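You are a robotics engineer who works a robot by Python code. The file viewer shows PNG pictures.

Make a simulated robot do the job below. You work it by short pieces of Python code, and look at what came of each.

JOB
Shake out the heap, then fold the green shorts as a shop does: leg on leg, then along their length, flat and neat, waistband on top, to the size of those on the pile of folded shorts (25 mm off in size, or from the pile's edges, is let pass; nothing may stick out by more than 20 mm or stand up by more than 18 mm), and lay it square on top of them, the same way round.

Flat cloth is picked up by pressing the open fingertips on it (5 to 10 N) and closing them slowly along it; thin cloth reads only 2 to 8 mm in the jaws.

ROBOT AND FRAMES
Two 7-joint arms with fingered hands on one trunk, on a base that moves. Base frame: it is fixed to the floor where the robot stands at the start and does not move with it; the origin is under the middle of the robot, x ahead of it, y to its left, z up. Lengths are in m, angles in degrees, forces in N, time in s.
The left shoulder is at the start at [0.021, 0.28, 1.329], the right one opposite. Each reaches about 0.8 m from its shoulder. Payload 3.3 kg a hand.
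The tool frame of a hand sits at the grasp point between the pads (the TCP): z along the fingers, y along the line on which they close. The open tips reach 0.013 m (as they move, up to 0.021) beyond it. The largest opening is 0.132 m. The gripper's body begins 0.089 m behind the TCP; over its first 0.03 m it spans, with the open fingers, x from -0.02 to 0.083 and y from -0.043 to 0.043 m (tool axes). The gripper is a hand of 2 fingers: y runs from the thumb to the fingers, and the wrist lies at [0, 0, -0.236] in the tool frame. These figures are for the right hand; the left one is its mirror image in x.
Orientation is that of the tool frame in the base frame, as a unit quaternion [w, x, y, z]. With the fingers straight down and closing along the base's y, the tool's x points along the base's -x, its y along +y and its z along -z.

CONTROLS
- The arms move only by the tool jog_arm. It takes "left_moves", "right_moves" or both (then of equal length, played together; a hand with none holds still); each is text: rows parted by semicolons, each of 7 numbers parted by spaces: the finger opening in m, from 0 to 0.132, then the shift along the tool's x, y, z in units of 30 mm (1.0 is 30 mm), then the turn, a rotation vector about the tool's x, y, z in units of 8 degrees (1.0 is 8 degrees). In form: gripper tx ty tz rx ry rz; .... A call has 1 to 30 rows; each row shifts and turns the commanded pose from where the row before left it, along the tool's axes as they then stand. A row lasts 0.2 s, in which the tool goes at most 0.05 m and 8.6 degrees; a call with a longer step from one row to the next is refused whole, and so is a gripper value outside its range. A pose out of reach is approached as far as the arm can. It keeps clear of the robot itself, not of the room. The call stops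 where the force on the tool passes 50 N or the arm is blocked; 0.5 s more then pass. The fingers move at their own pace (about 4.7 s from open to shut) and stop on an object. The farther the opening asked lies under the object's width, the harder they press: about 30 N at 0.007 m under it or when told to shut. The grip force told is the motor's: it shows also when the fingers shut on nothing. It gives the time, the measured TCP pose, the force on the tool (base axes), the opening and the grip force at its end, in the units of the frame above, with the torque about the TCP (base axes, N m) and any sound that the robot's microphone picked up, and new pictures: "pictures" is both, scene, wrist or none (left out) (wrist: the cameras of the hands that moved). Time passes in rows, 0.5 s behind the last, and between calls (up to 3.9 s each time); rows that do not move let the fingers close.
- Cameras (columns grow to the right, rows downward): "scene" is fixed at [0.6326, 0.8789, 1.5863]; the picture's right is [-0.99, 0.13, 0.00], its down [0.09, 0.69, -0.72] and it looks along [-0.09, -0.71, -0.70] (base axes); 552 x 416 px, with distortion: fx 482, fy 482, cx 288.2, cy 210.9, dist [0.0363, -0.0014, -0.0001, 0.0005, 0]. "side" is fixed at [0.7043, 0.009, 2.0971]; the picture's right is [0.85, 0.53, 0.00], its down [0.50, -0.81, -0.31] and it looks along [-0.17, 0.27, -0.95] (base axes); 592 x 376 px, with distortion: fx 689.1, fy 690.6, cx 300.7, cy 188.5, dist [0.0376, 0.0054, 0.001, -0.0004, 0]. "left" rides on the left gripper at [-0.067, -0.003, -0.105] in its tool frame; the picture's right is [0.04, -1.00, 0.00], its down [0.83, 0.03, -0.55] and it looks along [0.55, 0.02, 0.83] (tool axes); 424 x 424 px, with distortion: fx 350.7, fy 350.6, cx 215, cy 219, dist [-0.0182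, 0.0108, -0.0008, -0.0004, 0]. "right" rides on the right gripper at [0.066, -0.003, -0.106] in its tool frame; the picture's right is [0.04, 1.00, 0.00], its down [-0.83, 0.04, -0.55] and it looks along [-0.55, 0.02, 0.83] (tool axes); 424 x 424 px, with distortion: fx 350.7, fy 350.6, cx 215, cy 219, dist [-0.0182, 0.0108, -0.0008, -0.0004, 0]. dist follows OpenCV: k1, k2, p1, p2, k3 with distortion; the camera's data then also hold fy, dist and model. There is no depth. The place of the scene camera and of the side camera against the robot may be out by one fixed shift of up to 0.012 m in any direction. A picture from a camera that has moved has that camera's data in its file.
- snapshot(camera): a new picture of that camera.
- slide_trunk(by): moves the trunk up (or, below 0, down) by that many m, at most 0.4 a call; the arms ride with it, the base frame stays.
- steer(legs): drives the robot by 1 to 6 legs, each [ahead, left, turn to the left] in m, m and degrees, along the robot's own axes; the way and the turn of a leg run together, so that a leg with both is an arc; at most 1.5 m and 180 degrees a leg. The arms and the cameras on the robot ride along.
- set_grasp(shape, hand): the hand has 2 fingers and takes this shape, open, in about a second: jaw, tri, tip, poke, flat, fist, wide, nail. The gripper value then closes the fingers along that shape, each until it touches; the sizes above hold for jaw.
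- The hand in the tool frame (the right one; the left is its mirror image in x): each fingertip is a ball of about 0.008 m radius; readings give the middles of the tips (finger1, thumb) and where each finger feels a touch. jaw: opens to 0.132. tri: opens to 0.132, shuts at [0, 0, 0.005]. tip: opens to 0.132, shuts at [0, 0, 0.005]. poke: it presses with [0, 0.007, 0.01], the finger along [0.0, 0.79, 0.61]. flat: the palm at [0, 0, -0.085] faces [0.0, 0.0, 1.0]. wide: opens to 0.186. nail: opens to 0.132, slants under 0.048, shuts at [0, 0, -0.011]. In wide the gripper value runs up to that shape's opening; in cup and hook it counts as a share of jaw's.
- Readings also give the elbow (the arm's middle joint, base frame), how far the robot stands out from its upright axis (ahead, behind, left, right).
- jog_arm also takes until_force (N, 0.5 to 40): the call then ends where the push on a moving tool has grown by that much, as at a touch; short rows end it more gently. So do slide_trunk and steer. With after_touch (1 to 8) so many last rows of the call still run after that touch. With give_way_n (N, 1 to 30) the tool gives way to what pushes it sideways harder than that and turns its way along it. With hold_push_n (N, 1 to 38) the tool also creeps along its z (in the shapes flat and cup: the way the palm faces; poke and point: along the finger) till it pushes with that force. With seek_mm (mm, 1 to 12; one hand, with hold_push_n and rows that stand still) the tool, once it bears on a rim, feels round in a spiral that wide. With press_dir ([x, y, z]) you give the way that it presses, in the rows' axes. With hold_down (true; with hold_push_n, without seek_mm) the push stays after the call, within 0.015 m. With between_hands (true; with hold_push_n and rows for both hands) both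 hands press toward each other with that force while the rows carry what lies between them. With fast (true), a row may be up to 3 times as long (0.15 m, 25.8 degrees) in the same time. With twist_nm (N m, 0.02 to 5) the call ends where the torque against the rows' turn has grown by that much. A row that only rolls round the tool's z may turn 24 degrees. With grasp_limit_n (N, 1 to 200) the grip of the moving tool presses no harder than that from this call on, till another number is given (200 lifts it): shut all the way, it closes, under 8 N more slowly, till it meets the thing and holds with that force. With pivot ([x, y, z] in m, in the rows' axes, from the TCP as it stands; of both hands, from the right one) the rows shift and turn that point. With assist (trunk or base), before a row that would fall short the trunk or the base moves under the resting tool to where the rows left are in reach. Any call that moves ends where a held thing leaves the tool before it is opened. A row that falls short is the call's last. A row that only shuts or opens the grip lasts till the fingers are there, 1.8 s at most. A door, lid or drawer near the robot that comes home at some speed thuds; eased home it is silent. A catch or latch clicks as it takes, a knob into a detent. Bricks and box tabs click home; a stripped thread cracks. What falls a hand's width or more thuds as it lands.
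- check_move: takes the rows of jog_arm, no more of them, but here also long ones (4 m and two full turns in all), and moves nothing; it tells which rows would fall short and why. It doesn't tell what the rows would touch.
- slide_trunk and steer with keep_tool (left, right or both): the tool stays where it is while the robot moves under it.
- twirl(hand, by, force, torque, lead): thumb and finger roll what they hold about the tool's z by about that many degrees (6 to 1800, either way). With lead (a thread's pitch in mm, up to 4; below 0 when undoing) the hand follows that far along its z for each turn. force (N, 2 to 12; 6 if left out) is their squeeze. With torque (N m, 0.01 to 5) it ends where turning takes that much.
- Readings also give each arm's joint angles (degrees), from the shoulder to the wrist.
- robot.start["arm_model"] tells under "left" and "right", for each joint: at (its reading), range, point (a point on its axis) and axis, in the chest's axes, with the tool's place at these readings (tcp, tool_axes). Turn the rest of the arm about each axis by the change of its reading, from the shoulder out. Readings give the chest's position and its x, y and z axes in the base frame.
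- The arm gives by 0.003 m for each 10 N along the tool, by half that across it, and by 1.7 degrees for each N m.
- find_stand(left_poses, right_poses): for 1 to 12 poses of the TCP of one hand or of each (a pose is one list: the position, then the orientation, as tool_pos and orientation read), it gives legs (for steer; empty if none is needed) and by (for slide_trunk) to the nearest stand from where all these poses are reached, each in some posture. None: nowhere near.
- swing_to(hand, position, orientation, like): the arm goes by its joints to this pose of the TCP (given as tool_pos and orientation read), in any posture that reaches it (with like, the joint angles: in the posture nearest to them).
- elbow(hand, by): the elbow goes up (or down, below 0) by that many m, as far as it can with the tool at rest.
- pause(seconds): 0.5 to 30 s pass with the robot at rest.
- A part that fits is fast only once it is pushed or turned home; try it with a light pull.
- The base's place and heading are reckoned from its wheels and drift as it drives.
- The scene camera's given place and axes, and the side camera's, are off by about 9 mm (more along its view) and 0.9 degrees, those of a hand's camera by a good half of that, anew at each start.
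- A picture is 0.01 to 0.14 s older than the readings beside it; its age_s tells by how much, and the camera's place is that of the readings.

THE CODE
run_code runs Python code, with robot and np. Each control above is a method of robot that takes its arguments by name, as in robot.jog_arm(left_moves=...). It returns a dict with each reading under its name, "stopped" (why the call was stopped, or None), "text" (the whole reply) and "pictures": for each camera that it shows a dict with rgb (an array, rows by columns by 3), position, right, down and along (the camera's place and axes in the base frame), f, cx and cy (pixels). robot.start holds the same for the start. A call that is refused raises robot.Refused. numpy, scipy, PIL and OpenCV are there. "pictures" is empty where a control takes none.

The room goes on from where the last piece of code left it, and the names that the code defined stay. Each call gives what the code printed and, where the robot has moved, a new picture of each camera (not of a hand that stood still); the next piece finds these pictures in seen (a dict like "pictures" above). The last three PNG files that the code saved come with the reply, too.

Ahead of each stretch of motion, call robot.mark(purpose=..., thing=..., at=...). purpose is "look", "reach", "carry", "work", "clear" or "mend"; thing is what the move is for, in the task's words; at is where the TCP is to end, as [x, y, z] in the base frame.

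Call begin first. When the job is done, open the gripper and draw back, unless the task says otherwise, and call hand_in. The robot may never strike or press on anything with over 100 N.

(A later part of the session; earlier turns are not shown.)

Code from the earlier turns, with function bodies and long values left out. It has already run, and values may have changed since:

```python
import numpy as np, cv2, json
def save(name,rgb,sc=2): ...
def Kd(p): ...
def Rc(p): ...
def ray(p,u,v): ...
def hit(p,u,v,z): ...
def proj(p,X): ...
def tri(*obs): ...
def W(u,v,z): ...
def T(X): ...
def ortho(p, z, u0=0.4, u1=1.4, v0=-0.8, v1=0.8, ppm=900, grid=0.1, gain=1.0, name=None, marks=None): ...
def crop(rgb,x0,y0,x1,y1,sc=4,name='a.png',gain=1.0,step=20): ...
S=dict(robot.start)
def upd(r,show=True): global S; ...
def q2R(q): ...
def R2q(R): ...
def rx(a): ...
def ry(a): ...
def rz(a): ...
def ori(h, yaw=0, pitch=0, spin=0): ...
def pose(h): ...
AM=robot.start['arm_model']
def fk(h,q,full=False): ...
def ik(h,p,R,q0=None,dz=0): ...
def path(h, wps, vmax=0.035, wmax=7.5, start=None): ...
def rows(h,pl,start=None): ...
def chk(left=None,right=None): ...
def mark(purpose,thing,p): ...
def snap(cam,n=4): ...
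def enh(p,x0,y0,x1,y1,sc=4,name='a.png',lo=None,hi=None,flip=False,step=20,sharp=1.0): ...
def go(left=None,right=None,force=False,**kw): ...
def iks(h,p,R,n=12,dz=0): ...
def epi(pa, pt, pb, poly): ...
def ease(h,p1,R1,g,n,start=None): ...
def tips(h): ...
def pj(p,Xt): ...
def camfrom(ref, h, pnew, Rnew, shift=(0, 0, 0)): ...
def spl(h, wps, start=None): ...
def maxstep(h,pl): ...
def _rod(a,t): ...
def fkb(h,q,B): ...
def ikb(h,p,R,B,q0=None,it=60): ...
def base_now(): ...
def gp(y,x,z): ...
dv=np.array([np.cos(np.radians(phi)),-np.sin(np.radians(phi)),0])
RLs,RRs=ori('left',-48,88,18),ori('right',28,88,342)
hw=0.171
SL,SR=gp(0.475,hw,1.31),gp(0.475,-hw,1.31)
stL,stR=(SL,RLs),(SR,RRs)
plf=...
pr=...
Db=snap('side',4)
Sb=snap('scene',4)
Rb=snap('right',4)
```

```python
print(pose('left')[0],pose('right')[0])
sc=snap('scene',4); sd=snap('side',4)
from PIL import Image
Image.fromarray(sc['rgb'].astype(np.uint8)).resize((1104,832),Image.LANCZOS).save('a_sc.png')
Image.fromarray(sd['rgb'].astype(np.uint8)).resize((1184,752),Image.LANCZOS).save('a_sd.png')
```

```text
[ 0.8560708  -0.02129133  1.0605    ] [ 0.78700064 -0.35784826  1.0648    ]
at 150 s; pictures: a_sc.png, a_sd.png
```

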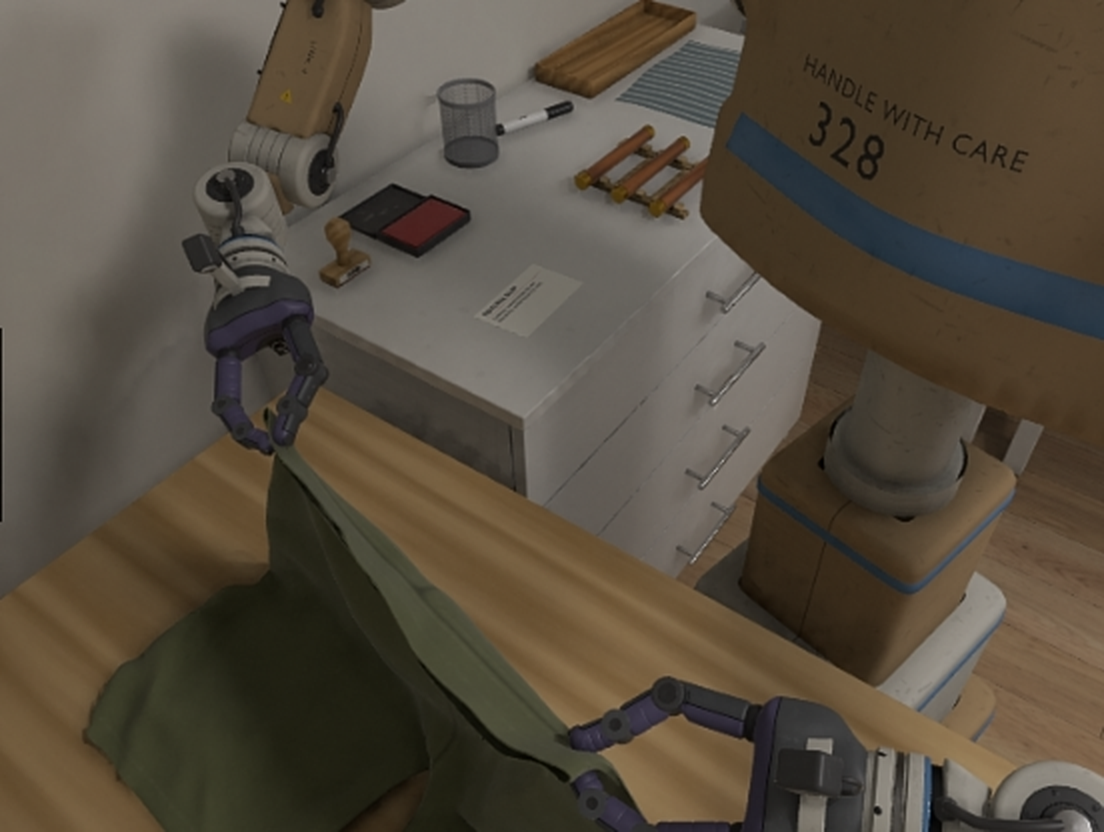

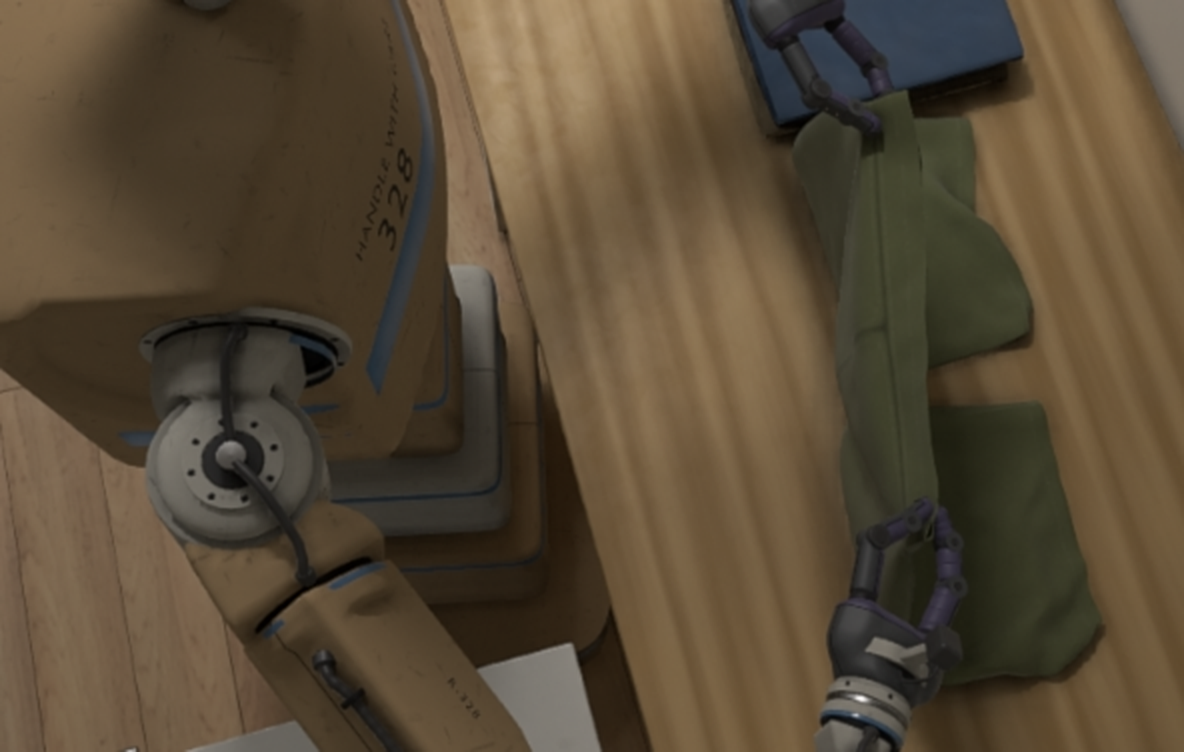

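```python
L=snap('left',3); R_=snap('right',3)
im=np.hstack([L['rgb'],R_['rgb']])
im=np.clip(im.astype(float)*1.5,0,255).astype(np.uint8)
Image.fromarray(im).resize((1696,848),Image.LANCZOS).save('a_w.png')
ortho(sd,0.812,0.5,1.25,-0.65,0.5,ppm=1000,gain=1.6,name='a_o.png')
enh(sc,20,190,330,416,sc=4,name='a_e.png',lo=10,hi=130)
print(S['text'])
```

```text
clock: 149.0
left_tool_pos: [0.5962, 0.6147, 1.0605]
left_orientation: [0.59, 0.016, 0.766, -0.255]
left_wrist_force: [0.0, -3.3, 0.1]
left_wrist_torque: [0.14, 0.08, 0.44]
left_grip_width: 0.0
left_gripper_force: 29.7
left_shape: jaw
left_fingertips: [[-0.0002, 0.0123, 0.0054], [0.0003, -0.0044, 0.0044]]
left_joint angles: [79.8, 39.9, -133.2, 98.6, 38.2, 1.6, -172.9]
left_elbow: [0.198, 0.791, 1.268]
right_tool_pos: [0.7967, 0.3357, 1.0648]
right_orientation: [-0.549, 0.607, 0.486, 0.308]
right_wrist_force: [-0.2, 0.4, -0.3]
right_wrist_torque: [0.03, -0.02, -0.08]
right_grip_width: 0.0
right_gripper_force: 29.8
right_shape: jaw
right_fingertips: [[0.0006, 0.0081, 0.0075], [0.0003, -0.0053, 0.0044]]
right_joint angles: [82.7, 58.0, -137.0, 79.5, 41.6, 38.8, -162.1]
right_elbow: [0.702, -0.037, 1.287]
left joints allow a turn about the tool's z of: [0.0, -360.0]
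right joints allow a turn about the tool's z of: [360.0, -10.0]
trunk travel left (down, up): [-0.61, 0.151]
robot x, y, heading: [0.2506, 0.2772, 34.8]
stands out: [0.51, 0.31, 0.53, 0.59]
chest position: [0.2572, 0.2809, 1.3289]
chest axes: [[0.8187, 0.5741, -0.0078], [-0.5741, 0.8188, 0.0007], [0.0068, 0.0039, 1.0]]
at 150 s; pictures: a_w.png, a_o.png, a_e.png
```

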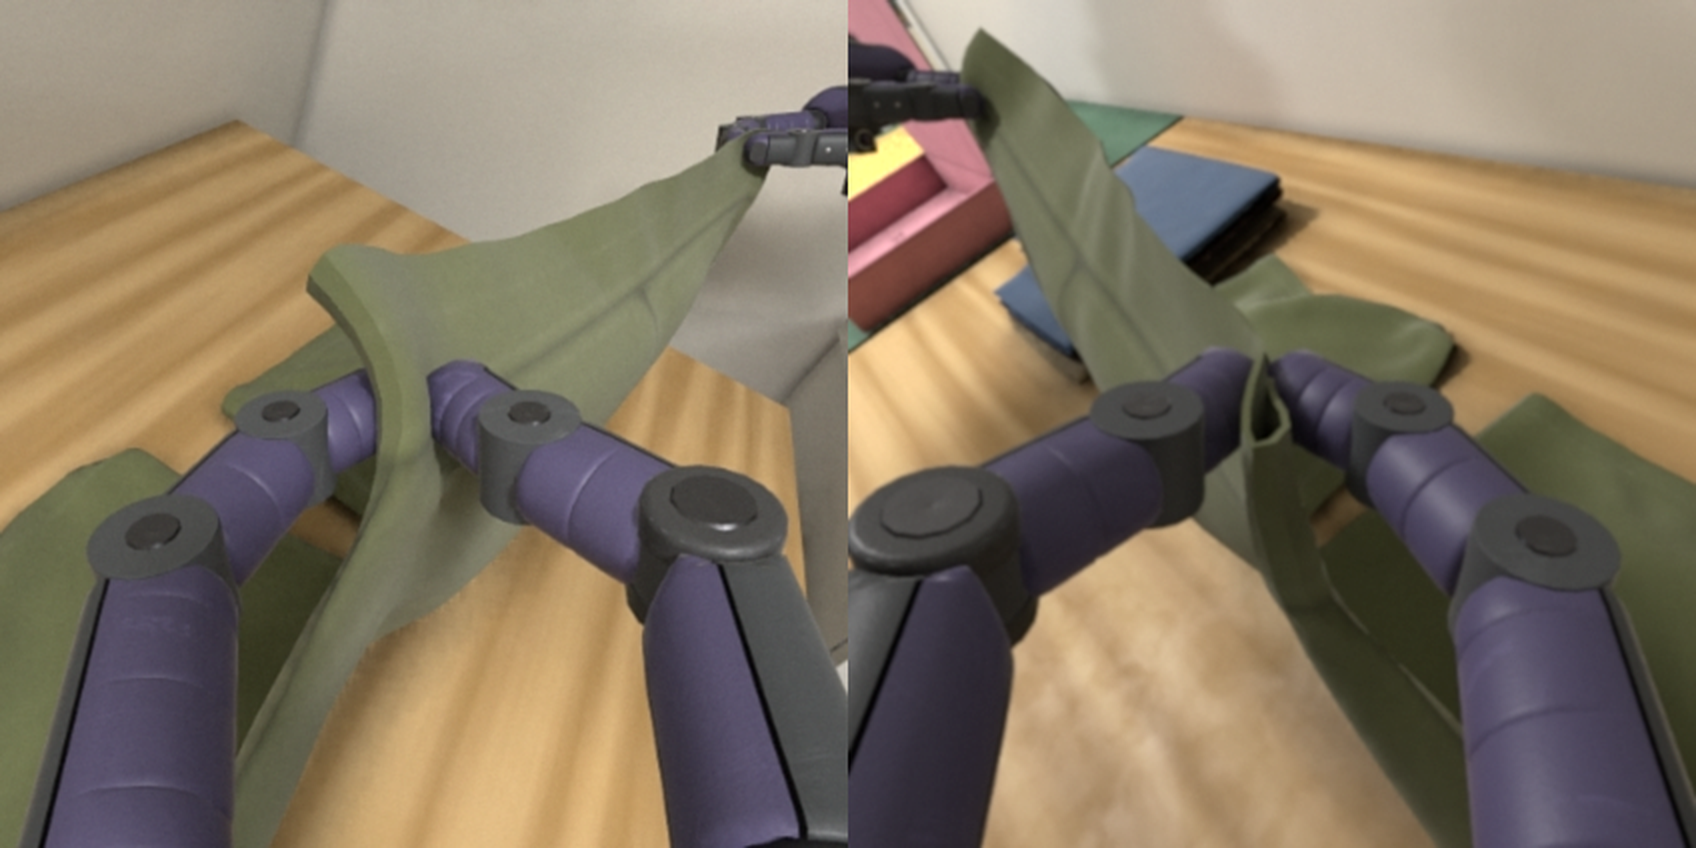

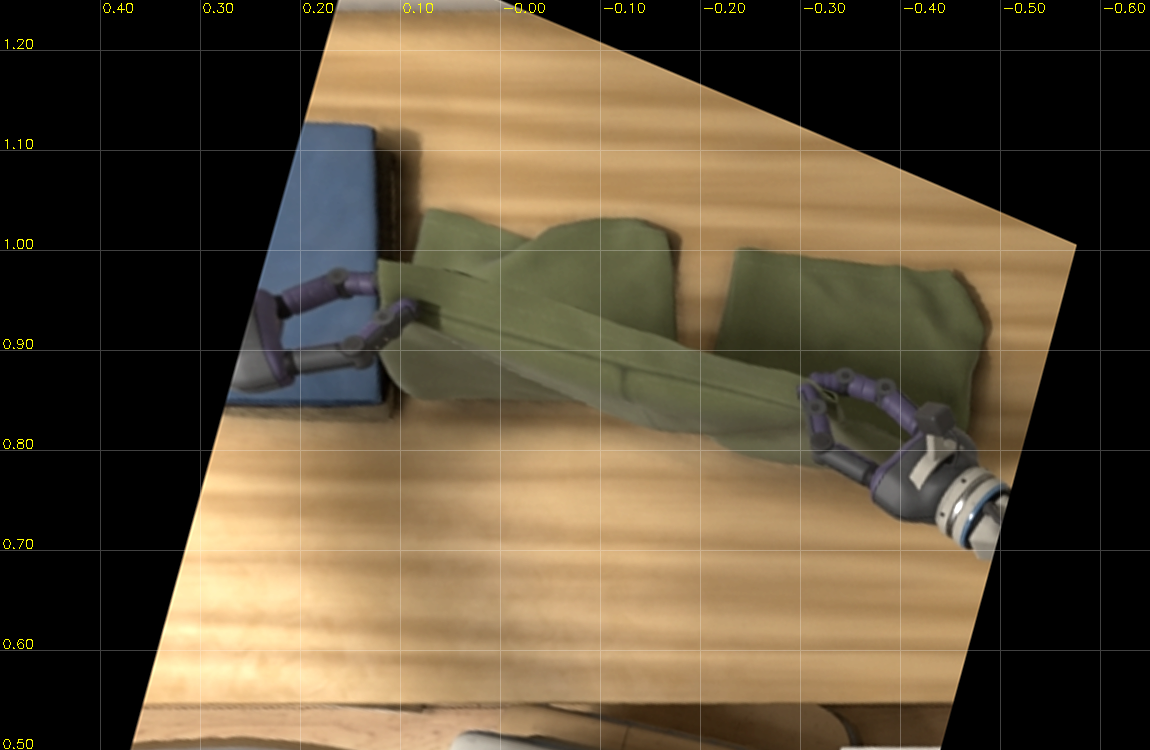

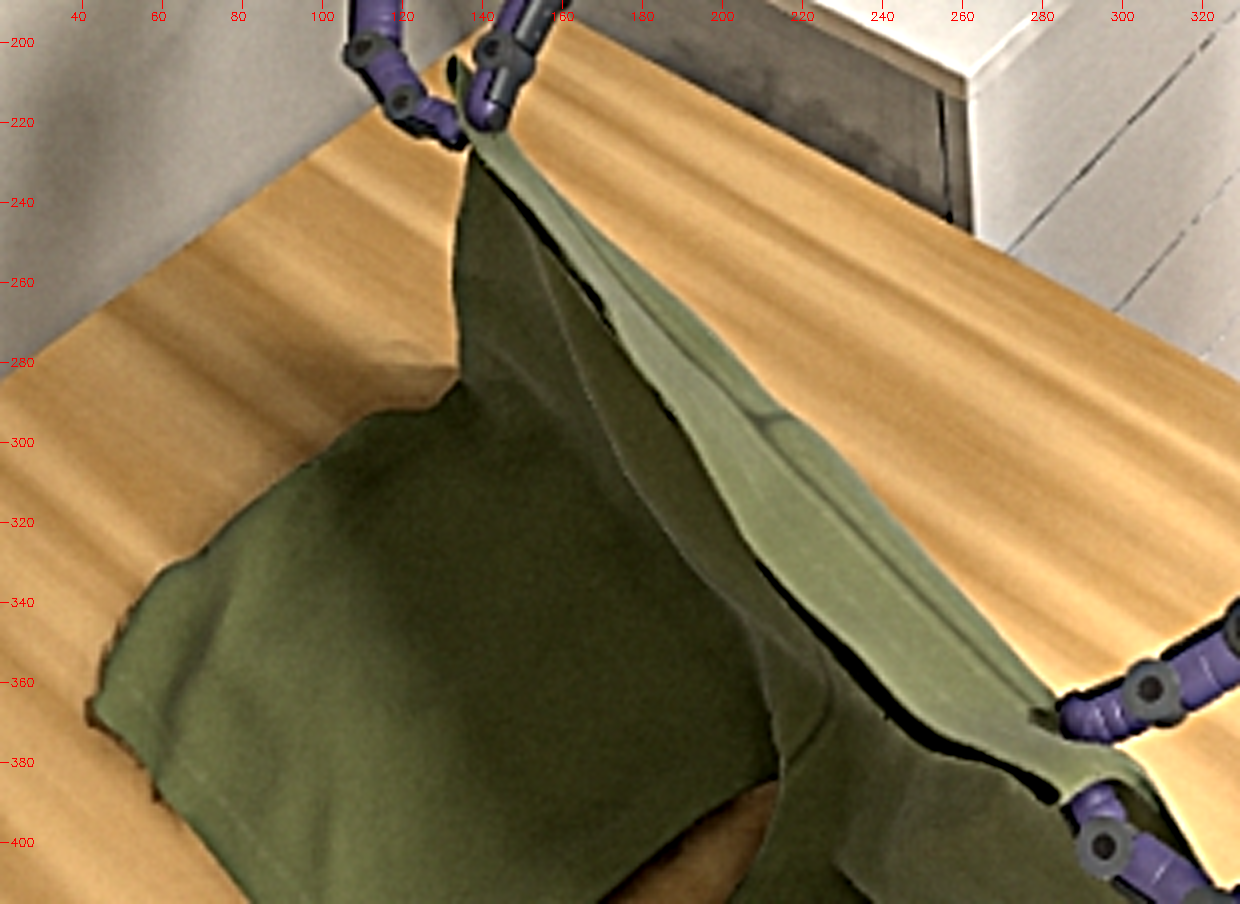

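```python
R_=snap('right',6); sd=snap('side',8); L=snap('left',4)
enh(R_,170,110,330,230,sc=7,name='a_e.png',lo=10,hi=150,step=10)
enh(sd,440,40,570,360,sc=4,name='a_e2.png',lo=20,hi=140,step=10)
enh(L,0,150,200,400,sc=4,name='a_e3.png',lo=20,hi=150,step=10)
```

```text
at 150 s; pictures: a_e.png, a_e2.png, a_e3.png
```

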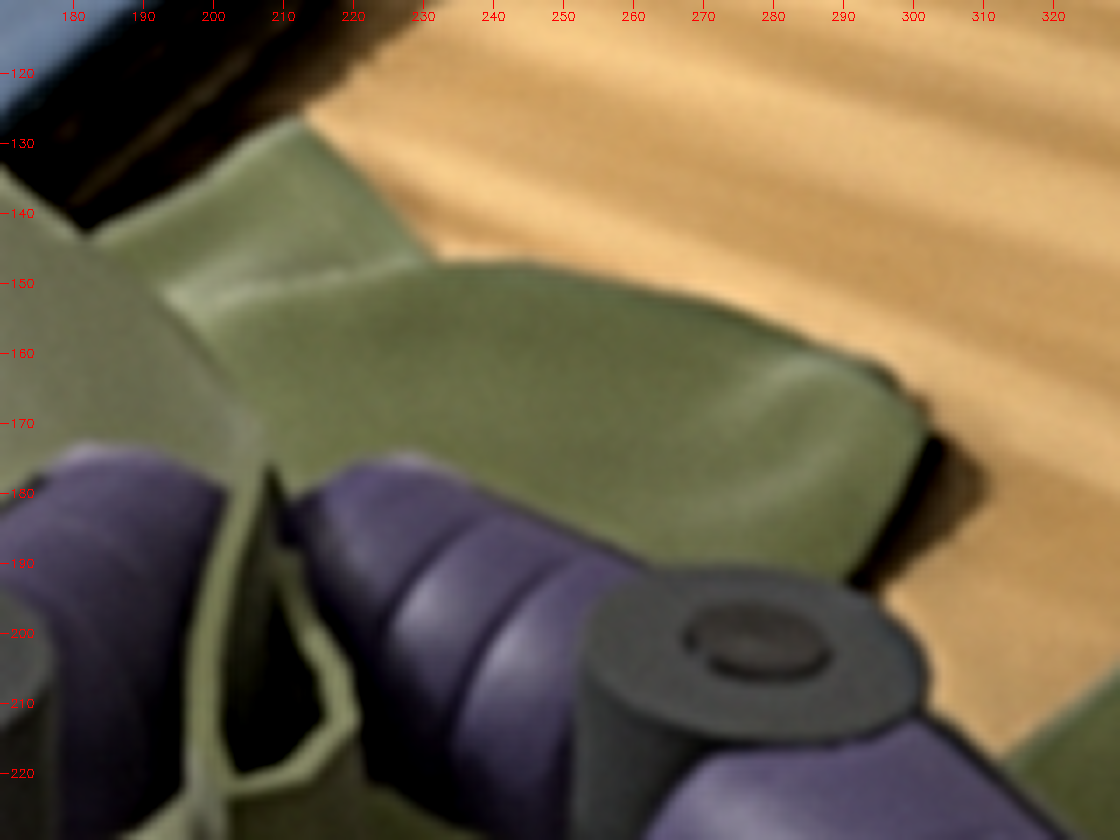

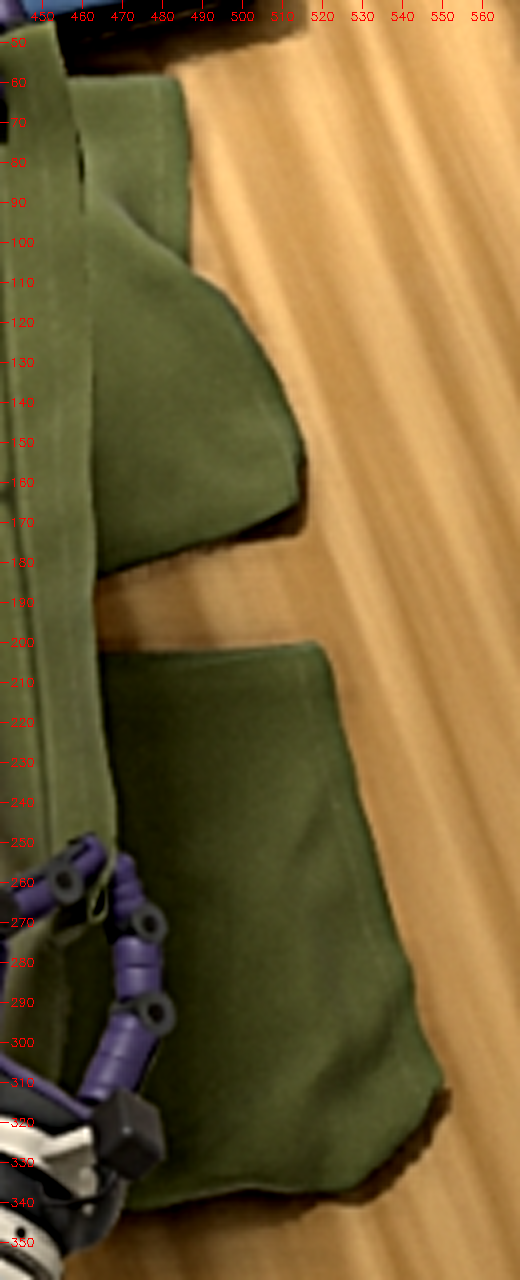

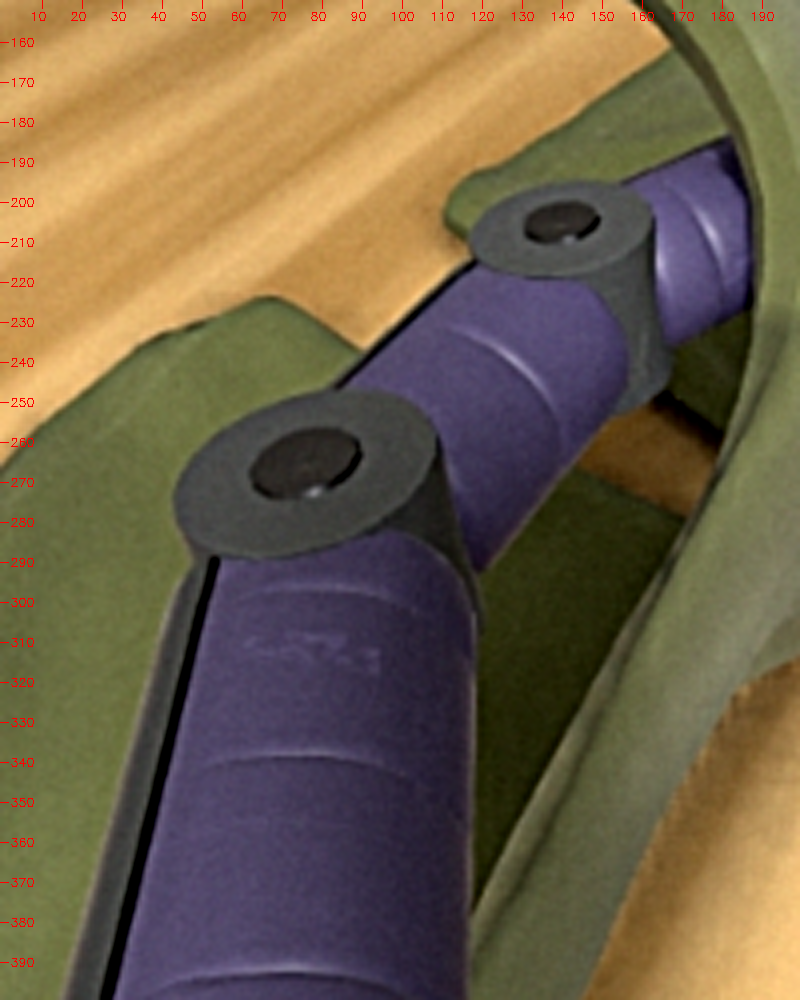

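```python
def hand_low(h,p,R,g=0.0):
    # lowest point of a simple model of the hand
    a=g/2
    pts=[((0,s*(0.009+a),0.005),0.008) for s in (1,-1)]+[((0,s*(0.025+0.8*a),-0.02),0.010) for s in (1,-1)]+[((0,s*(0.04+0.45*a),-0.05),0.012) for s in (1,-1)]
    sx=1 if h=='right' else -1
    pts+=[((x*sx,y,z),0.0) for x in (-0.022,0.022) for y in (-0.046,0.046) for z in (-0.09,-0.138)]+[((0.083*sx,y,z),0.0) for y in (-0.015,0.015) for z in (-0.09,-0.12)]+[((0,0,-0.17),0.045),((0,0,-0.236),0.055)]
    return min((np.array(p)+R@np.array(q))[2]-r for q,r in pts)
Lw=[(gp(0.175,hw,1.02),ori('left',-76,78,34),0,4),(gp(0.09,hw,0.945),ori('left',-82,72,46),0,4),(gp(0.04,hw,0.875),ori('left',-85,68,53),0,3),(gp(0.025,hw,0.847),ori('left',-85,66,56),0,3)]
Rw=[(gp(0.16,-hw,1.025),ori('right',58,74,332),0,4),(gp(0.072,-hw,0.948),ori('right',65,68,323),0,4),(gp(0.02,-hw,0.877),ori('right',69,63,317),0,3),(gp(0.006,-hw,0.85),ori('right',70,60,315),0,3)]
pl=spl('left',Lw);pr=spl('right',Rw)
print(chk(pl,pr))
print(hand_low('left',*pl[-1][:2],0.025),hand_low('right',*pr[-1][:2]))
print(pr[-1][0],pr[-1][0]-0.236*pr[-1][1][:,2])
B=[0.374,0.004,-12.5,0]
for h,w in (('left',Lw),('right',Rw)):
    q=None
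    for x in w:
        q,e1,e2=ikb(h,x[0],x[1],B,q);print(h,q,e1,e2)
```

```text
right hand would fall short: row 6, 7, 9 (row 6: joint 3, 7 at its end (1 is at the shoulder); short by 0.029 m and 3.0 degrees; another posture of the arm reaches the last pose; with assist the robot looks for a place from which the rows are in reach)
left fingertips at the last pose, as now bent (base frame): [[0.416, 0.477, 0.834], [0.414, 0.467, 0.847]]
right fingertips at the last pose, as now bent (base frame): [[0.605, 0.194, 0.841], [0.595, 0.192, 0.85]]
{'stopped': None, 'text': 'right hand would fall short: row 6, 7, 9 (row 6: joint 3, 7 at its end (1 is at the shoulder); short by 0.029 m and 3.0 degrees; another posture of the arm reaches the last pose; with assist the robot looks for a place from which the rows are in reach)\nleft fingertips at the last pose, as now bent (base frame): [[0.416, 0.477, 0.834], [0.414, 0.467, 0.847]]\nright fingertips at the last pose, as now bent (base frame): [[0.605, 0.194, 0.841], [0.595, 0.192, 0.85]]', 'right hand would fall short': 'row 6, 7, 9 (row 6: joint 3, 7 at its end (1 is at the shoulder); short by 0.029 m and 3.0 degrees; another posture of the arm reaches the last pose; with assist the robot looks for a place from which the rows are in reach)', 'left fingertips at the last pose, as now bent (base frame)': [[0.416, 0.477, 0.834], [0.414, 0.467, 0.847]], 'right fingertips at the last pose, as now bent (base frame)': [[0.605, 0.194, 0.841], [0.595, 0.192, 0.85]], 'pictures': {}}
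0.8186270100597213 0.8339886480787378
[ 0.54621501 -0.31444401  0.85      ] [ 0.47631225 -0.50650027  0.968     ]
left [  77.   39. -144.  105.   46.    1. -169.] 3.5 1.1
left [  66.   39. -144.  105.   44.    3. -169.] 3.5 1.1
left [  54.   36. -143.   97.   45.    4. -168.] 0.1 0.0
left [  49.   34. -142.   93.   45.    3. -166.] 0.0 0.0
right [  83.   63. -144.   89.   37.   42. -169.] 2.2 0.7
right [  68.   61. -144.   82.   40.   48. -169.] 10.8 3.6
right [  56.   56. -144.   75.   43.   46. -169.] 10.4 3.4
right [  53.   54. -144.   72.   42.   44. -169.] 10.6 3.4
at 150 s; pictures: scene, side
```

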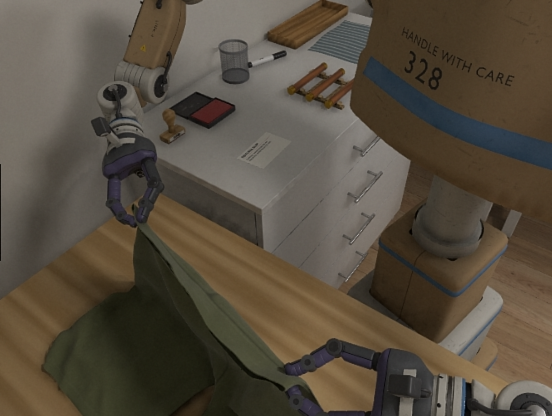

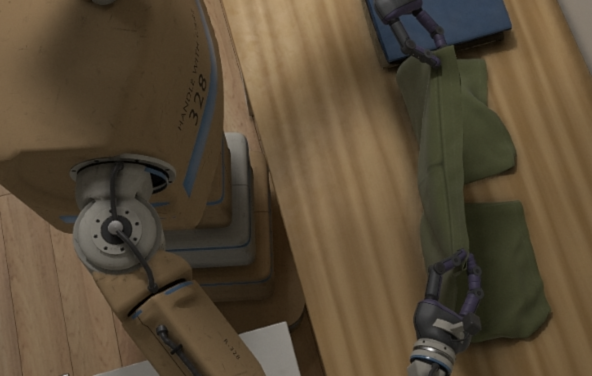

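```python
B=[0.374,0.004,-12.5,0]
q0=np.array(S['right_joint angles'])
for y,z in ((0.16,1.025),(0.072,0.948),(0.006,0.85)):
    print('---',y,z)
    for yaw,pit,sp in [(58,70,315),(58,65,305),(65,65,300),(70,60,295),(70,55,290),(75,50,285),(70,50,290),(60,55,300),(80,45,275),(75,60,285)]:
        R=ori('right',yaw,pit,sp);p=gp(y,-hw,z)
        q,e1,e2=ikb('right',p,R,B,q0)
        print(yaw,pit,sp,q,e1,e2,round(hand_low('right',p,R),3),(p-0.236*R[:,2]).round(3))
print(np.array(AM['right']['range']),np.array(AM['left']['range']))
```

```text
--- 0.16 1.025
58 70 315 [  90.   66. -144.   95.   24.   39. -158.] 0.0 0.0 1.004 [ 0.58  -0.529  1.106]
58 65 305 [  95.   68. -144.   99.   14.   35. -151.] 0.1 0.0 1.004 [ 0.585 -0.523  1.125]
65 65 300 [  95.   64. -143.   92.   14.   44. -146.] 0.0 0.0 1.003 [ 0.607 -0.535  1.125]
70 60 295 [  99.   61. -144.   91.    5.   46. -145.] 0.1 0.0 1.005 [ 0.628 -0.533  1.143]
70 55 290 [ 103.   61. -143.   94.   -4.   42. -142.] 0.0 0.0 1.007 [ 0.632 -0.523  1.16 ]
75 50 285 [ 106.   57. -143.   93.  -11.   43. -140.] 0.0 0.0 1.007 [ 0.651 -0.516  1.177]
70 50 290 [ 107.   60. -144.   97.  -10.   38. -142.] 0.1 0.0 1.007 [ 0.636 -0.511  1.177]
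60 55 300 [ 105.   67. -144.  103.   -3.   30. -148.] 0.0 0.0 1.008 [ 0.601 -0.509  1.16 ]
80 45 275 [ 109.   53. -143.   92.  -18.   44. -134.] 0.0 0.0 1.007 [ 0.669 -0.506  1.192]
75 60 285 [  98.   58. -143.   86.    4.   52. -136.] 0.0 0.0 1.004 [ 0.645 -0.539  1.143]
--- 0.072 0.948
58 70 315 [  70.   67. -144.   94.   36.   37. -169.] 0.3 0.1 0.927 [ 0.494 -0.514  1.029]
58 65 305 [  76.   71. -144.  101.   23.   33. -164.] 0.0 0.0 0.927 [ 0.498 -0.507  1.048]
65 65 300 [  78.   68. -144.   96.   20.   40. -160.] 0.0 0.0 0.926 [ 0.521 -0.52   1.048]
70 60 295 [  84.   67. -143.   97.    7.   40. -159.] 0.0 0.0 0.928 [ 0.541 -0.518  1.066]
70 55 290 [  89.   68. -144.  102.   -0.   34. -156.] 0.0 0.0 0.93 [ 0.545 -0.508  1.083]
75 50 285 [  94.   66. -143.  102.   -9.   32. -153.] 0.0 0.0 0.93 [ 0.564 -0.501  1.1  ]
70 50 290 [  93.   68. -143.  105.   -7.   28. -156.] 0.0 0.0 0.93 [ 0.549 -0.496  1.1  ]
60 55 300 [  88.   73. -144.  108.    4.   24. -162.] 0.0 0.0 0.931 [ 0.515 -0.493  1.083]
80 45 275 [  97.   62. -143.  103.  -16.   30. -145.] 0.0 0.0 0.93 [ 0.582 -0.49   1.115]
75 60 285 [  85.   64. -143.   93.    5.   44. -151.] 0.0 0.0 0.927 [ 0.558 -0.523  1.066]
--- 0.006 0.85
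58 70 315 [  38.   54. -136.   70.   59.   38. -163.] 0.1 0.0 0.829 [ 0.429 -0.503  0.931]
58 65 305 [  46.   59. -139.   81.   47.   34. -162.] 0.0 0.0 0.829 [ 0.433 -0.496  0.95 ]
65 65 300 [  49.   58. -139.   78.   41.   41. -158.] 0.0 0.0 0.828 [ 0.456 -0.508  0.95 ]
70 60 295 [  57.   60. -140.   84.   26.   39. -162.] 0.0 0.0 0.83 [ 0.476 -0.507  0.968]
70 55 290 [  63.   61. -142.   90.   18.   32. -160.] 0.0 0.0 0.832 [ 0.48  -0.496  0.985]
75 50 285 [  69.   61. -141.   94.    6.   29. -160.] 0.1 0.0 0.832 [ 0.499 -0.489  1.002]
70 50 290 [  67.   63. -141.   96.   10.   25. -163.] 0.0 0.0 0.832 [ 0.484 -0.484  1.002]
60 55 300 [  59.   64. -143.   95.   27.   24. -167.] 0.0 0.0 0.833 [ 0.45  -0.482  0.985]
80 45 275 [  75.   60. -143.   97.   -1.   25. -153.] 0.0 0.0 0.832 [ 0.517 -0.479  1.017]
75 60 285 [  59.   58. -140.   81.   23.   43. -154.] 0.0 0.0 0.829 [ 0.493 -0.512  0.968]
[[ -66.  170.]
 [ -23.  147.]
 [-147.  147.]
 [   2.  144.]
 [ -84.   84.]
 [-115.  115.]
 [-172.  172.]] [[ -66.  170.]
 [ -23.  147.]
 [-147.  147.]
 [   2.  144.]
 [ -84.   84.]
 [-115.  115.]
 [-172.  172.]]
at 150 s; pictures: none, as the robot has not moved
```

```python
Rw=[(gp(0.16,-hw,1.025),ori('right',60,72,315),0,4),(gp(0.072,-hw,0.948),ori('right',68,63,295),0,4),(gp(0.02,-hw,0.877),ori('right',73,58,286),0,3),(gp(0.006,-hw,0.845),ori('right',75,56,282),0,3)]
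Lw=[(gp(0.175,hw,1.02),ori('left',-76,77,38),0,4),(gp(0.09,hw,0.945),ori('left',-84,69,56),0,4),(gp(0.04,hw,0.875),ori('left',-88,63,66),0,3),(gp(0.025,hw,0.843),ori('left',-90,60,70),0,3)]
pl=spl('left',Lw);pr=spl('right',Rw)
print(hand_low('left',*pl[-1][:2],0.025),hand_low('right',*pr[-1][:2]))
mark('carry','green shorts: lay them out flat on the table',Lw[-1][0])
r=go(pl,pr)
sd=snap('side',4); sc=snap('scene',4)
ortho(sd,0.812,0.45,1.15,-0.65,0.3,ppm=1200,gain=1.6,name='a_o.png')
enh(sc,20,190,400,416,sc=3,name='a_e.png',lo=10,hi=130)
```

```text
0.8145170811527719 0.8259108302565926
stopped: None t 152.8
left uvz [0.6254 0.0189 0.8418] F [-1.3 -1.4  0.2] w 0.0 gf 30.3 q [50.1, 38.7, -130.7, 98.4, 24.9, 2.0, -157.6]
right uvz [ 0.5467 -0.314   0.8453] F [0.4 0.1 0.2] w 0.0 gf 29.8 q [57.2, 62.5, -129.8, 87.0, 6.8, 38.2, -159.9]
at 153 s; pictures: scene, right, left, side, a_o.png, a_e.png
```

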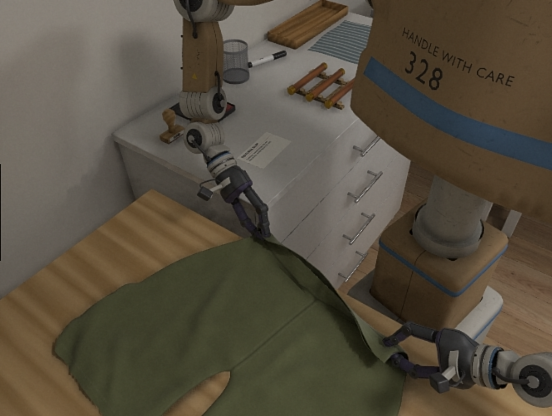

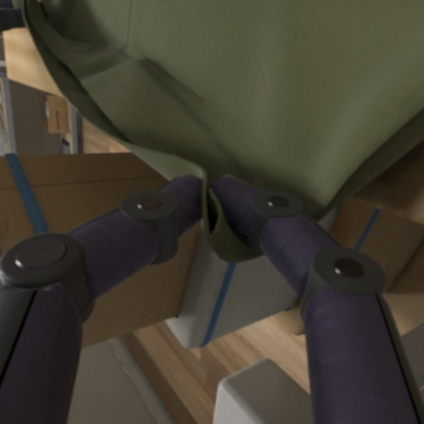

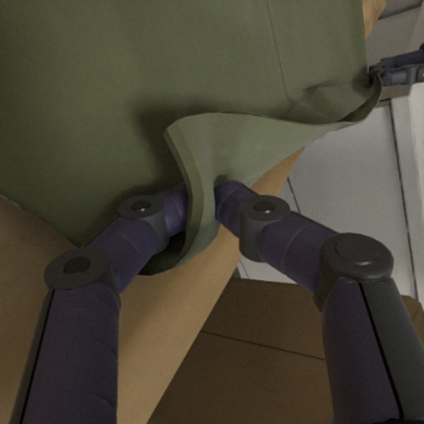

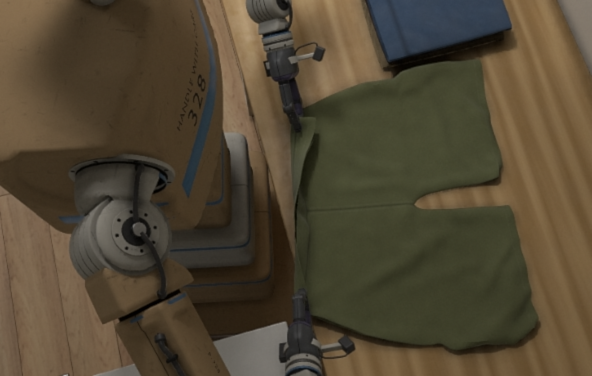

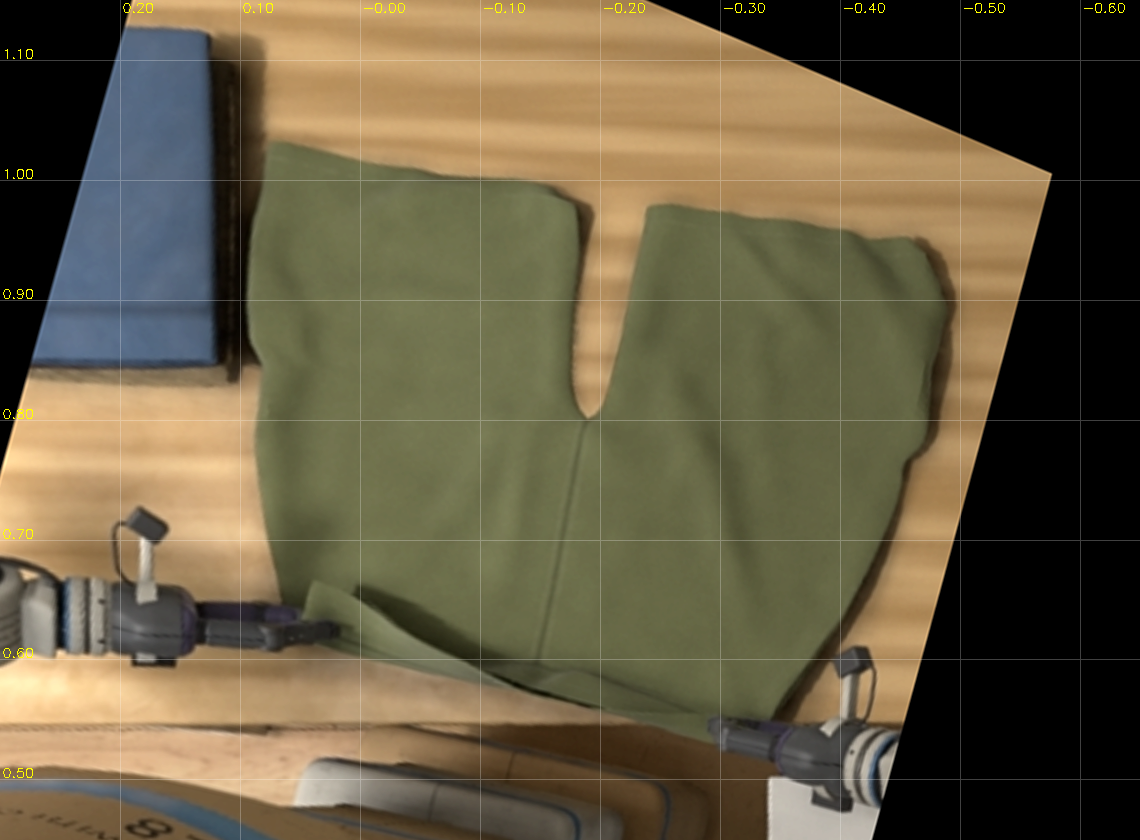

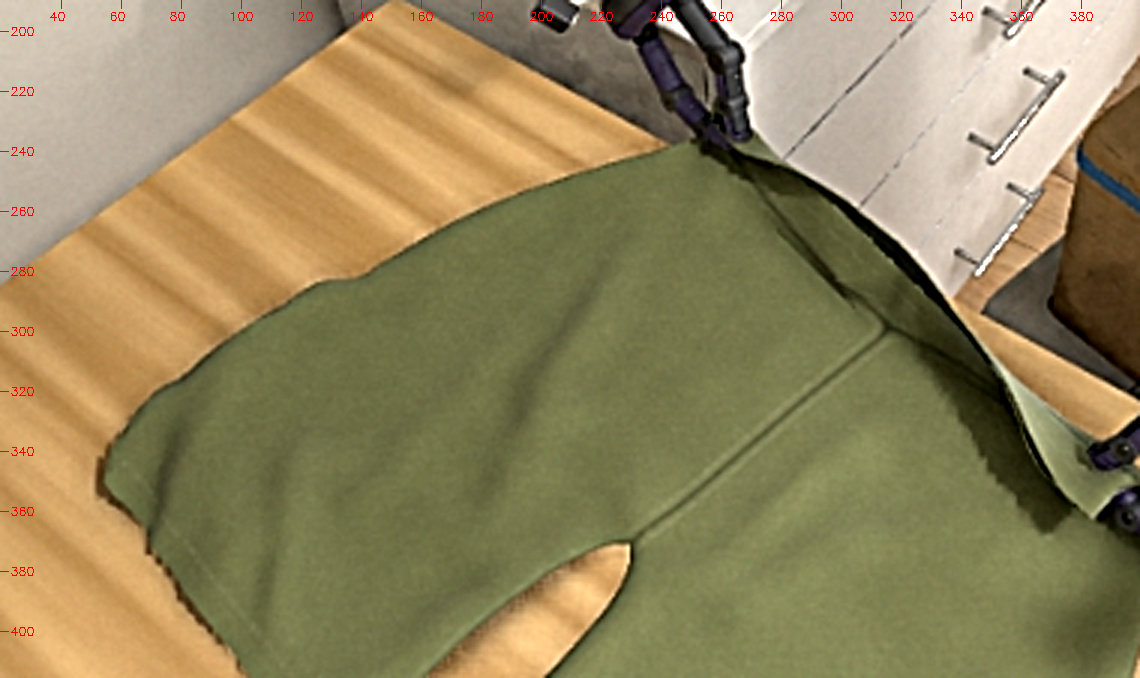

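```python
ph=np.radians(11.4);dv=np.array([np.cos(ph),-np.sin(ph),0]);nv=np.array([np.sin(ph),np.cos(ph),0]);C0=np.array([0.556,-0.14,0])
def gp(y,x,z): return C0+y*dv+x*nv+np.array([0,0,z])
def seamx(y): return np.interp(y,[0,0.09,0.2,0.3,0.42],[0.195,0.231,0.261,0.282,0.295])
rng=np.random.default_rng(0)
def ikm(h,p,R,B,n=6,q0=None):
    best=None
    seeds=[q0] if q0 is not None else []
    seeds+=[[50,30,-60,60,0,0,s] for s in (-120,0,120)]+[[70,10,-100,50,0,30,s] for s in (-120,120)]+[[20,40,-20,80,0,-40,s] for s in (-100,100)]
    for s in seeds[:n+1]:
        q,e1,e2=ikb(h,p,R,B,s,it=40)
        if best is None or e1+e2*4<best[1]+best[2]*4: best=(q,e1,e2)
        if e1+e2*4<1.0: break
    return best
import time;t0=time.time()
for hd in (-60,-70,-80,-90):
  for dz in (-0.12,-0.18):
    B=[0.385,0.015,hd,dz];o=[]
    for y in (0.33,0.37):
        p=gp(y,-seamx(y)+0.02,0.822);bb=[]
        for yw in (-12,-35):
          for pit in (20,40):
            R=ori('left',yw,pit,0);q,e1,e2=ikm('left',p,R,B,3);bb.append('%.0f'%(e1+4*e2))
        o.append('L%.2f '%y+'/'.join(bb))
    for y in (0.07,0.10):
        p=gp(y,-seamx(y)+0.02,0.822);bb=[]
        for pit,sp in ((15,0),(35,0),(15,180),(35,180)):
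            R=ori('right',-28,pit,sp);q,e1,e2=ikm('right',p,R,B,3);bb.append('%.0f(%d)'%(e1+4*e2,q[6]))
        o.append('R%.2f '%y+'/'.join(bb))
    print(hd,dz,o)
print(time.time()-t0)
```

```text
-60 -0.12 ['L0.33 58/48/33/0', 'L0.37 78/65/54/15', 'R0.07 0(-139)/0(-147)/0(-77)/0(-69)', 'R0.10 0(-146)/0(-151)/0(-77)/0(-70)']
-60 -0.18 ['L0.33 44/30/17/0', 'L0.37 64/45/40/0', 'R0.07 0(-133)/0(-130)/0(-80)/0(-67)', 'R0.10 0(-141)/0(-138)/0(-90)/0(-67)']
-70 -0.12 ['L0.33 10/3/0/0', 'L0.37 30/18/5/0', 'R0.07 0(-151)/0(-157)/0(15)/0(-68)', 'R0.10 12(169)/0(-160)/12(-4)/0(-70)']
-70 -0.18 ['L0.33 0/0/0/0', 'L0.37 15/0/0/0', 'R0.07 0(-146)/0(-144)/0(27)/0(-64)', 'R0.10 9(-156)/0(-150)/9(24)/0(-65)']
-80 -0.12 ['L0.33 0/0/0/0', 'L0.37 0/0/0/0', 'R0.07 34(-169)/0(-165)/34(6)/0(-69)', 'R0.10 61(169)/0(-169)/61(3)/0(-66)']
-80 -0.18 ['L0.33 0/0/0/0', 'L0.37 0/0/0/0', 'R0.07 32(-157)/0(-155)/32(21)/0(-42)', 'R0.10 59(-169)/0(-160)/62(21)/0(-36)']
-90 -0.12 ['L0.33 0/0/0/0', 'L0.37 0/0/0/0', 'R0.07 82(169)/0(143)/86(1)/0(-37)', 'R0.10 113(-169)/27(163)/114(-4)/27(-17)']
-90 -0.18 ['L0.33 0/0/0/0', 'L0.37 0/0/0/0', 'R0.07 80(-169)/0(-165)/87(8)/0(-8)', 'R0.10 108(-169)/26(169)/113(13)/27(-8)']
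11.780229806900024
at 153 s; pictures: none, as the robot has not moved
```

```python
pL,RL=pose('left');pR,RR=pose('right')
a=path('left',[(pL+[-0.003,0.0,0.004],RL,0.012,2),(pL+[-0.008,0.004,0.008],RL,0.03,3)])
b=path('right',[(pR+[-0.002,0.0,0.002],RR,0.012,2),(pR+[-0.004,-0.003,0.006],RR,0.03,3)])
a+=spl('left',[(pL+[-0.03,0.045,0.035],RL,0.04,3),(np.array([0.62,0.12,0.96]),ori('left',-75,48,55),0.05,4),(np.array([0.72,0.15,1.04]),ori('left',-50,40,35),0.055,4)],start=a[-1])
b+=spl('right',[(pR+[-0.012,-0.03,0.04],RR,0.04,3),(np.array([0.57,-0.37,0.97]),ori('right',65,42,300),0.05,4),(np.array([0.65,-0.36,1.05]),ori('right',45,30,325),0.055,4)],start=b[-1])
print([round(hand_low('right',p,R,g),3) for p,R,g in b])
mark('clear','green shorts: let go of the waist corners',a[-1][0])
r=go(a,b)
print(S['left_fingertips'],S['right_fingertips'],S['left_grip_width'])
sd=snap('side',4); sc=snap('scene',4)
ortho(sd,0.812,0.45,1.15,-0.65,0.3,ppm=1200,gain=1.6,name='a_o.png')
enh(sc,20,190,400,416,sc=3,name='a_e.png',lo=10,hi=130)
```

```text
[np.float64(0.823), np.float64(0.824), np.float64(0.818), np.float64(0.82), np.float64(0.821), np.float64(0.826), np.float64(0.837), np.float64(0.851), np.float64(0.866), np.float64(0.889), np.float64(0.914), np.float64(0.939), np.float64(0.961), np.float64(0.984), np.float64(1.006), np.float64(1.027)]
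Traceback (most recent call last):
  File "code74", line 9, in <module>
    r=go(a,b)
  File "code15", line 11, in go
    if not t.startswith('every row'): raise RuntimeError(t)
                                      ^^^^^^^^^^^^^^^^^^^^^
RuntimeError: left hand would fall short: row 11, 12 (row 11: joint 3, 7 at its end (1 is at the shoulder); short by 0.016 m and 3.0 degrees; the last pose is in reach with the trunk moved by 0.05 m; with assist the robot looks for a place from which the rows are in reach)
left fingertips at the last pose, as now bent (base frame): [[0.378, 0.641, 1.03], [0.383, 0.628, 1.036]]
right fingertips at the last pose, as now bent (base frame): [[0.712, 0.232, 1.041], [0.701, 0.237, 1.047]]
at 153 s; pictures: scene, side
```

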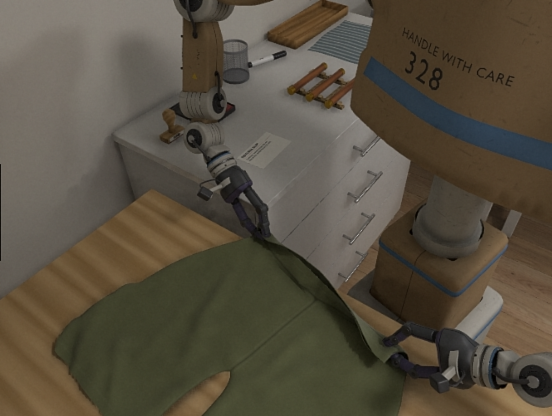

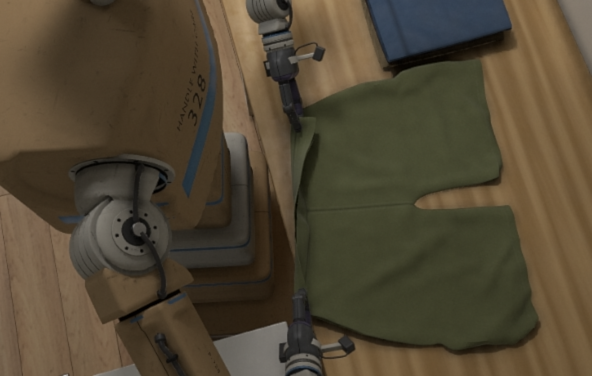

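```python
a=path('left',[(pL+[-0.003,0.0,0.004],RL,0.012,2),(pL+[-0.008,0.004,0.008],RL,0.03,3)])
a+=spl('left',[(pL+[-0.028,0.045,0.035],ori('left',-88,58,70),0.04,3),(np.array([0.645,0.11,0.95]),ori('left',-70,46,63),0.05,4),(np.array([0.75,0.14,1.03]),ori('left',-42,40,42),0.055,4)],start=a[-1])
mark('clear','green shorts: let go of the waist corners',a[-1][0])
r=go(a,b)
print(S['left_fingertips'],S['right_fingertips'],S['left_grip_width'])
sd=snap('side',4); sc=snap('scene',4)
ortho(sd,0.812,0.45,1.15,-0.65,0.3,ppm=1200,gain=1.6,name='a_o.png')
enh(sc,20,190,400,416,sc=3,name='a_e.png',lo=10,hi=130)
```

```text
Traceback (most recent call last):
  File "code75", line 5, in <module>
    r=go(a,b)
  File "code15", line 11, in go
    if not t.startswith('every row'): raise RuntimeError(t)
                                      ^^^^^^^^^^^^^^^^^^^^^
RuntimeError: left hand would fall short: row 14, 15 (row 14: joint 4 at its end (1 is at the shoulder); short by 0.011 m and 2.0 degrees; the last pose is in reach with the trunk moved by 0.05 m; with assist the robot looks for a place from which the rows are in reach)
left fingertips at the last pose, as now bent (base frame): [[0.404, 0.655, 1.019], [0.412, 0.645, 1.027]]
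right fingertips at the last pose, as now bent (base frame): [[0.712, 0.232, 1.041], [0.701, 0.237, 1.047]]
at 153 s; pictures: scene, side
```

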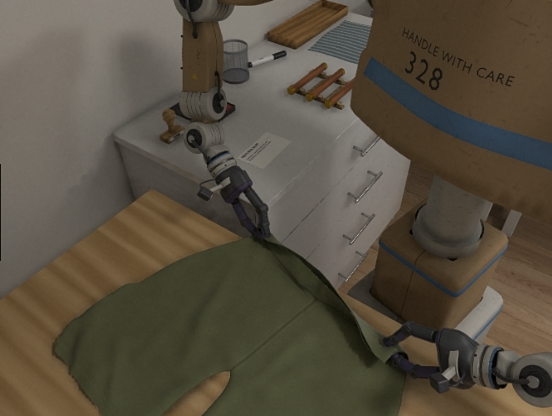

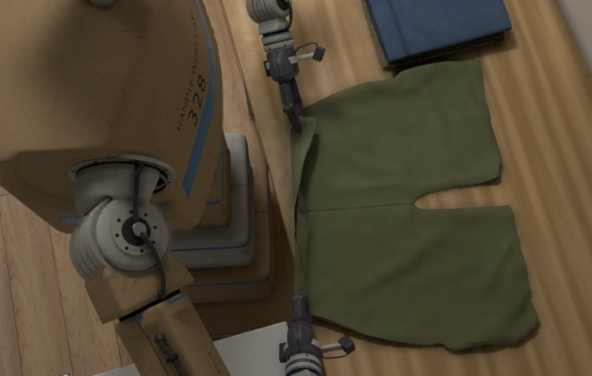

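```python
a=path('left',[(pL+[-0.003,0.0,0.004],RL,0.012,2),(pL+[-0.008,0.004,0.008],RL,0.03,3)])
a+=spl('left',[(pL+[-0.026,0.045,0.035],ori('left',-88,58,70),0.04,3),(np.array([0.67,0.10,0.945]),ori('left',-70,46,63),0.05,4),(np.array([0.82,0.11,1.02]),ori('left',-42,40,42),0.055,4)],start=a[-1])
mark('clear','green shorts: let go of the waist corners',a[-1][0])
r=go(a,b)
print(S['left_fingertips'],S['right_fingertips'],S['left_grip_width'])
sd=snap('side',4); sc=snap('scene',4)
ortho(sd,0.812,0.45,1.15,-0.65,0.3,ppm=1200,gain=1.6,name='a_o.png')
enh(sc,20,190,400,416,sc=3,name='a_e.png',lo=10,hi=130)
```

```text
stopped: None t 157.2
left uvz [0.8212 0.1101 1.0176] F [-1.7 -1.   0.8] w 0.0554 gf 0.0 q [94.1, 52.3, -116.9, 129.9, -34.2, -38.0, -108.8]
right uvz [ 0.65   -0.3608  1.0487] F [-0.  -0.3 -0.4] w 0.0552 gf 0.0 q [101.2, 77.7, -106.5, 128.3, -54.0, 2.0, -152.1]
[[-0.0006, 0.0364, 0.0053], [0.0003, -0.0364, 0.0054]] [[0.0009, 0.0354, 0.0051], [0.0001, -0.0363, 0.0032]] 0.0554
at 157 s; pictures: scene, right, left, side, a_o.png, a_e.png
```

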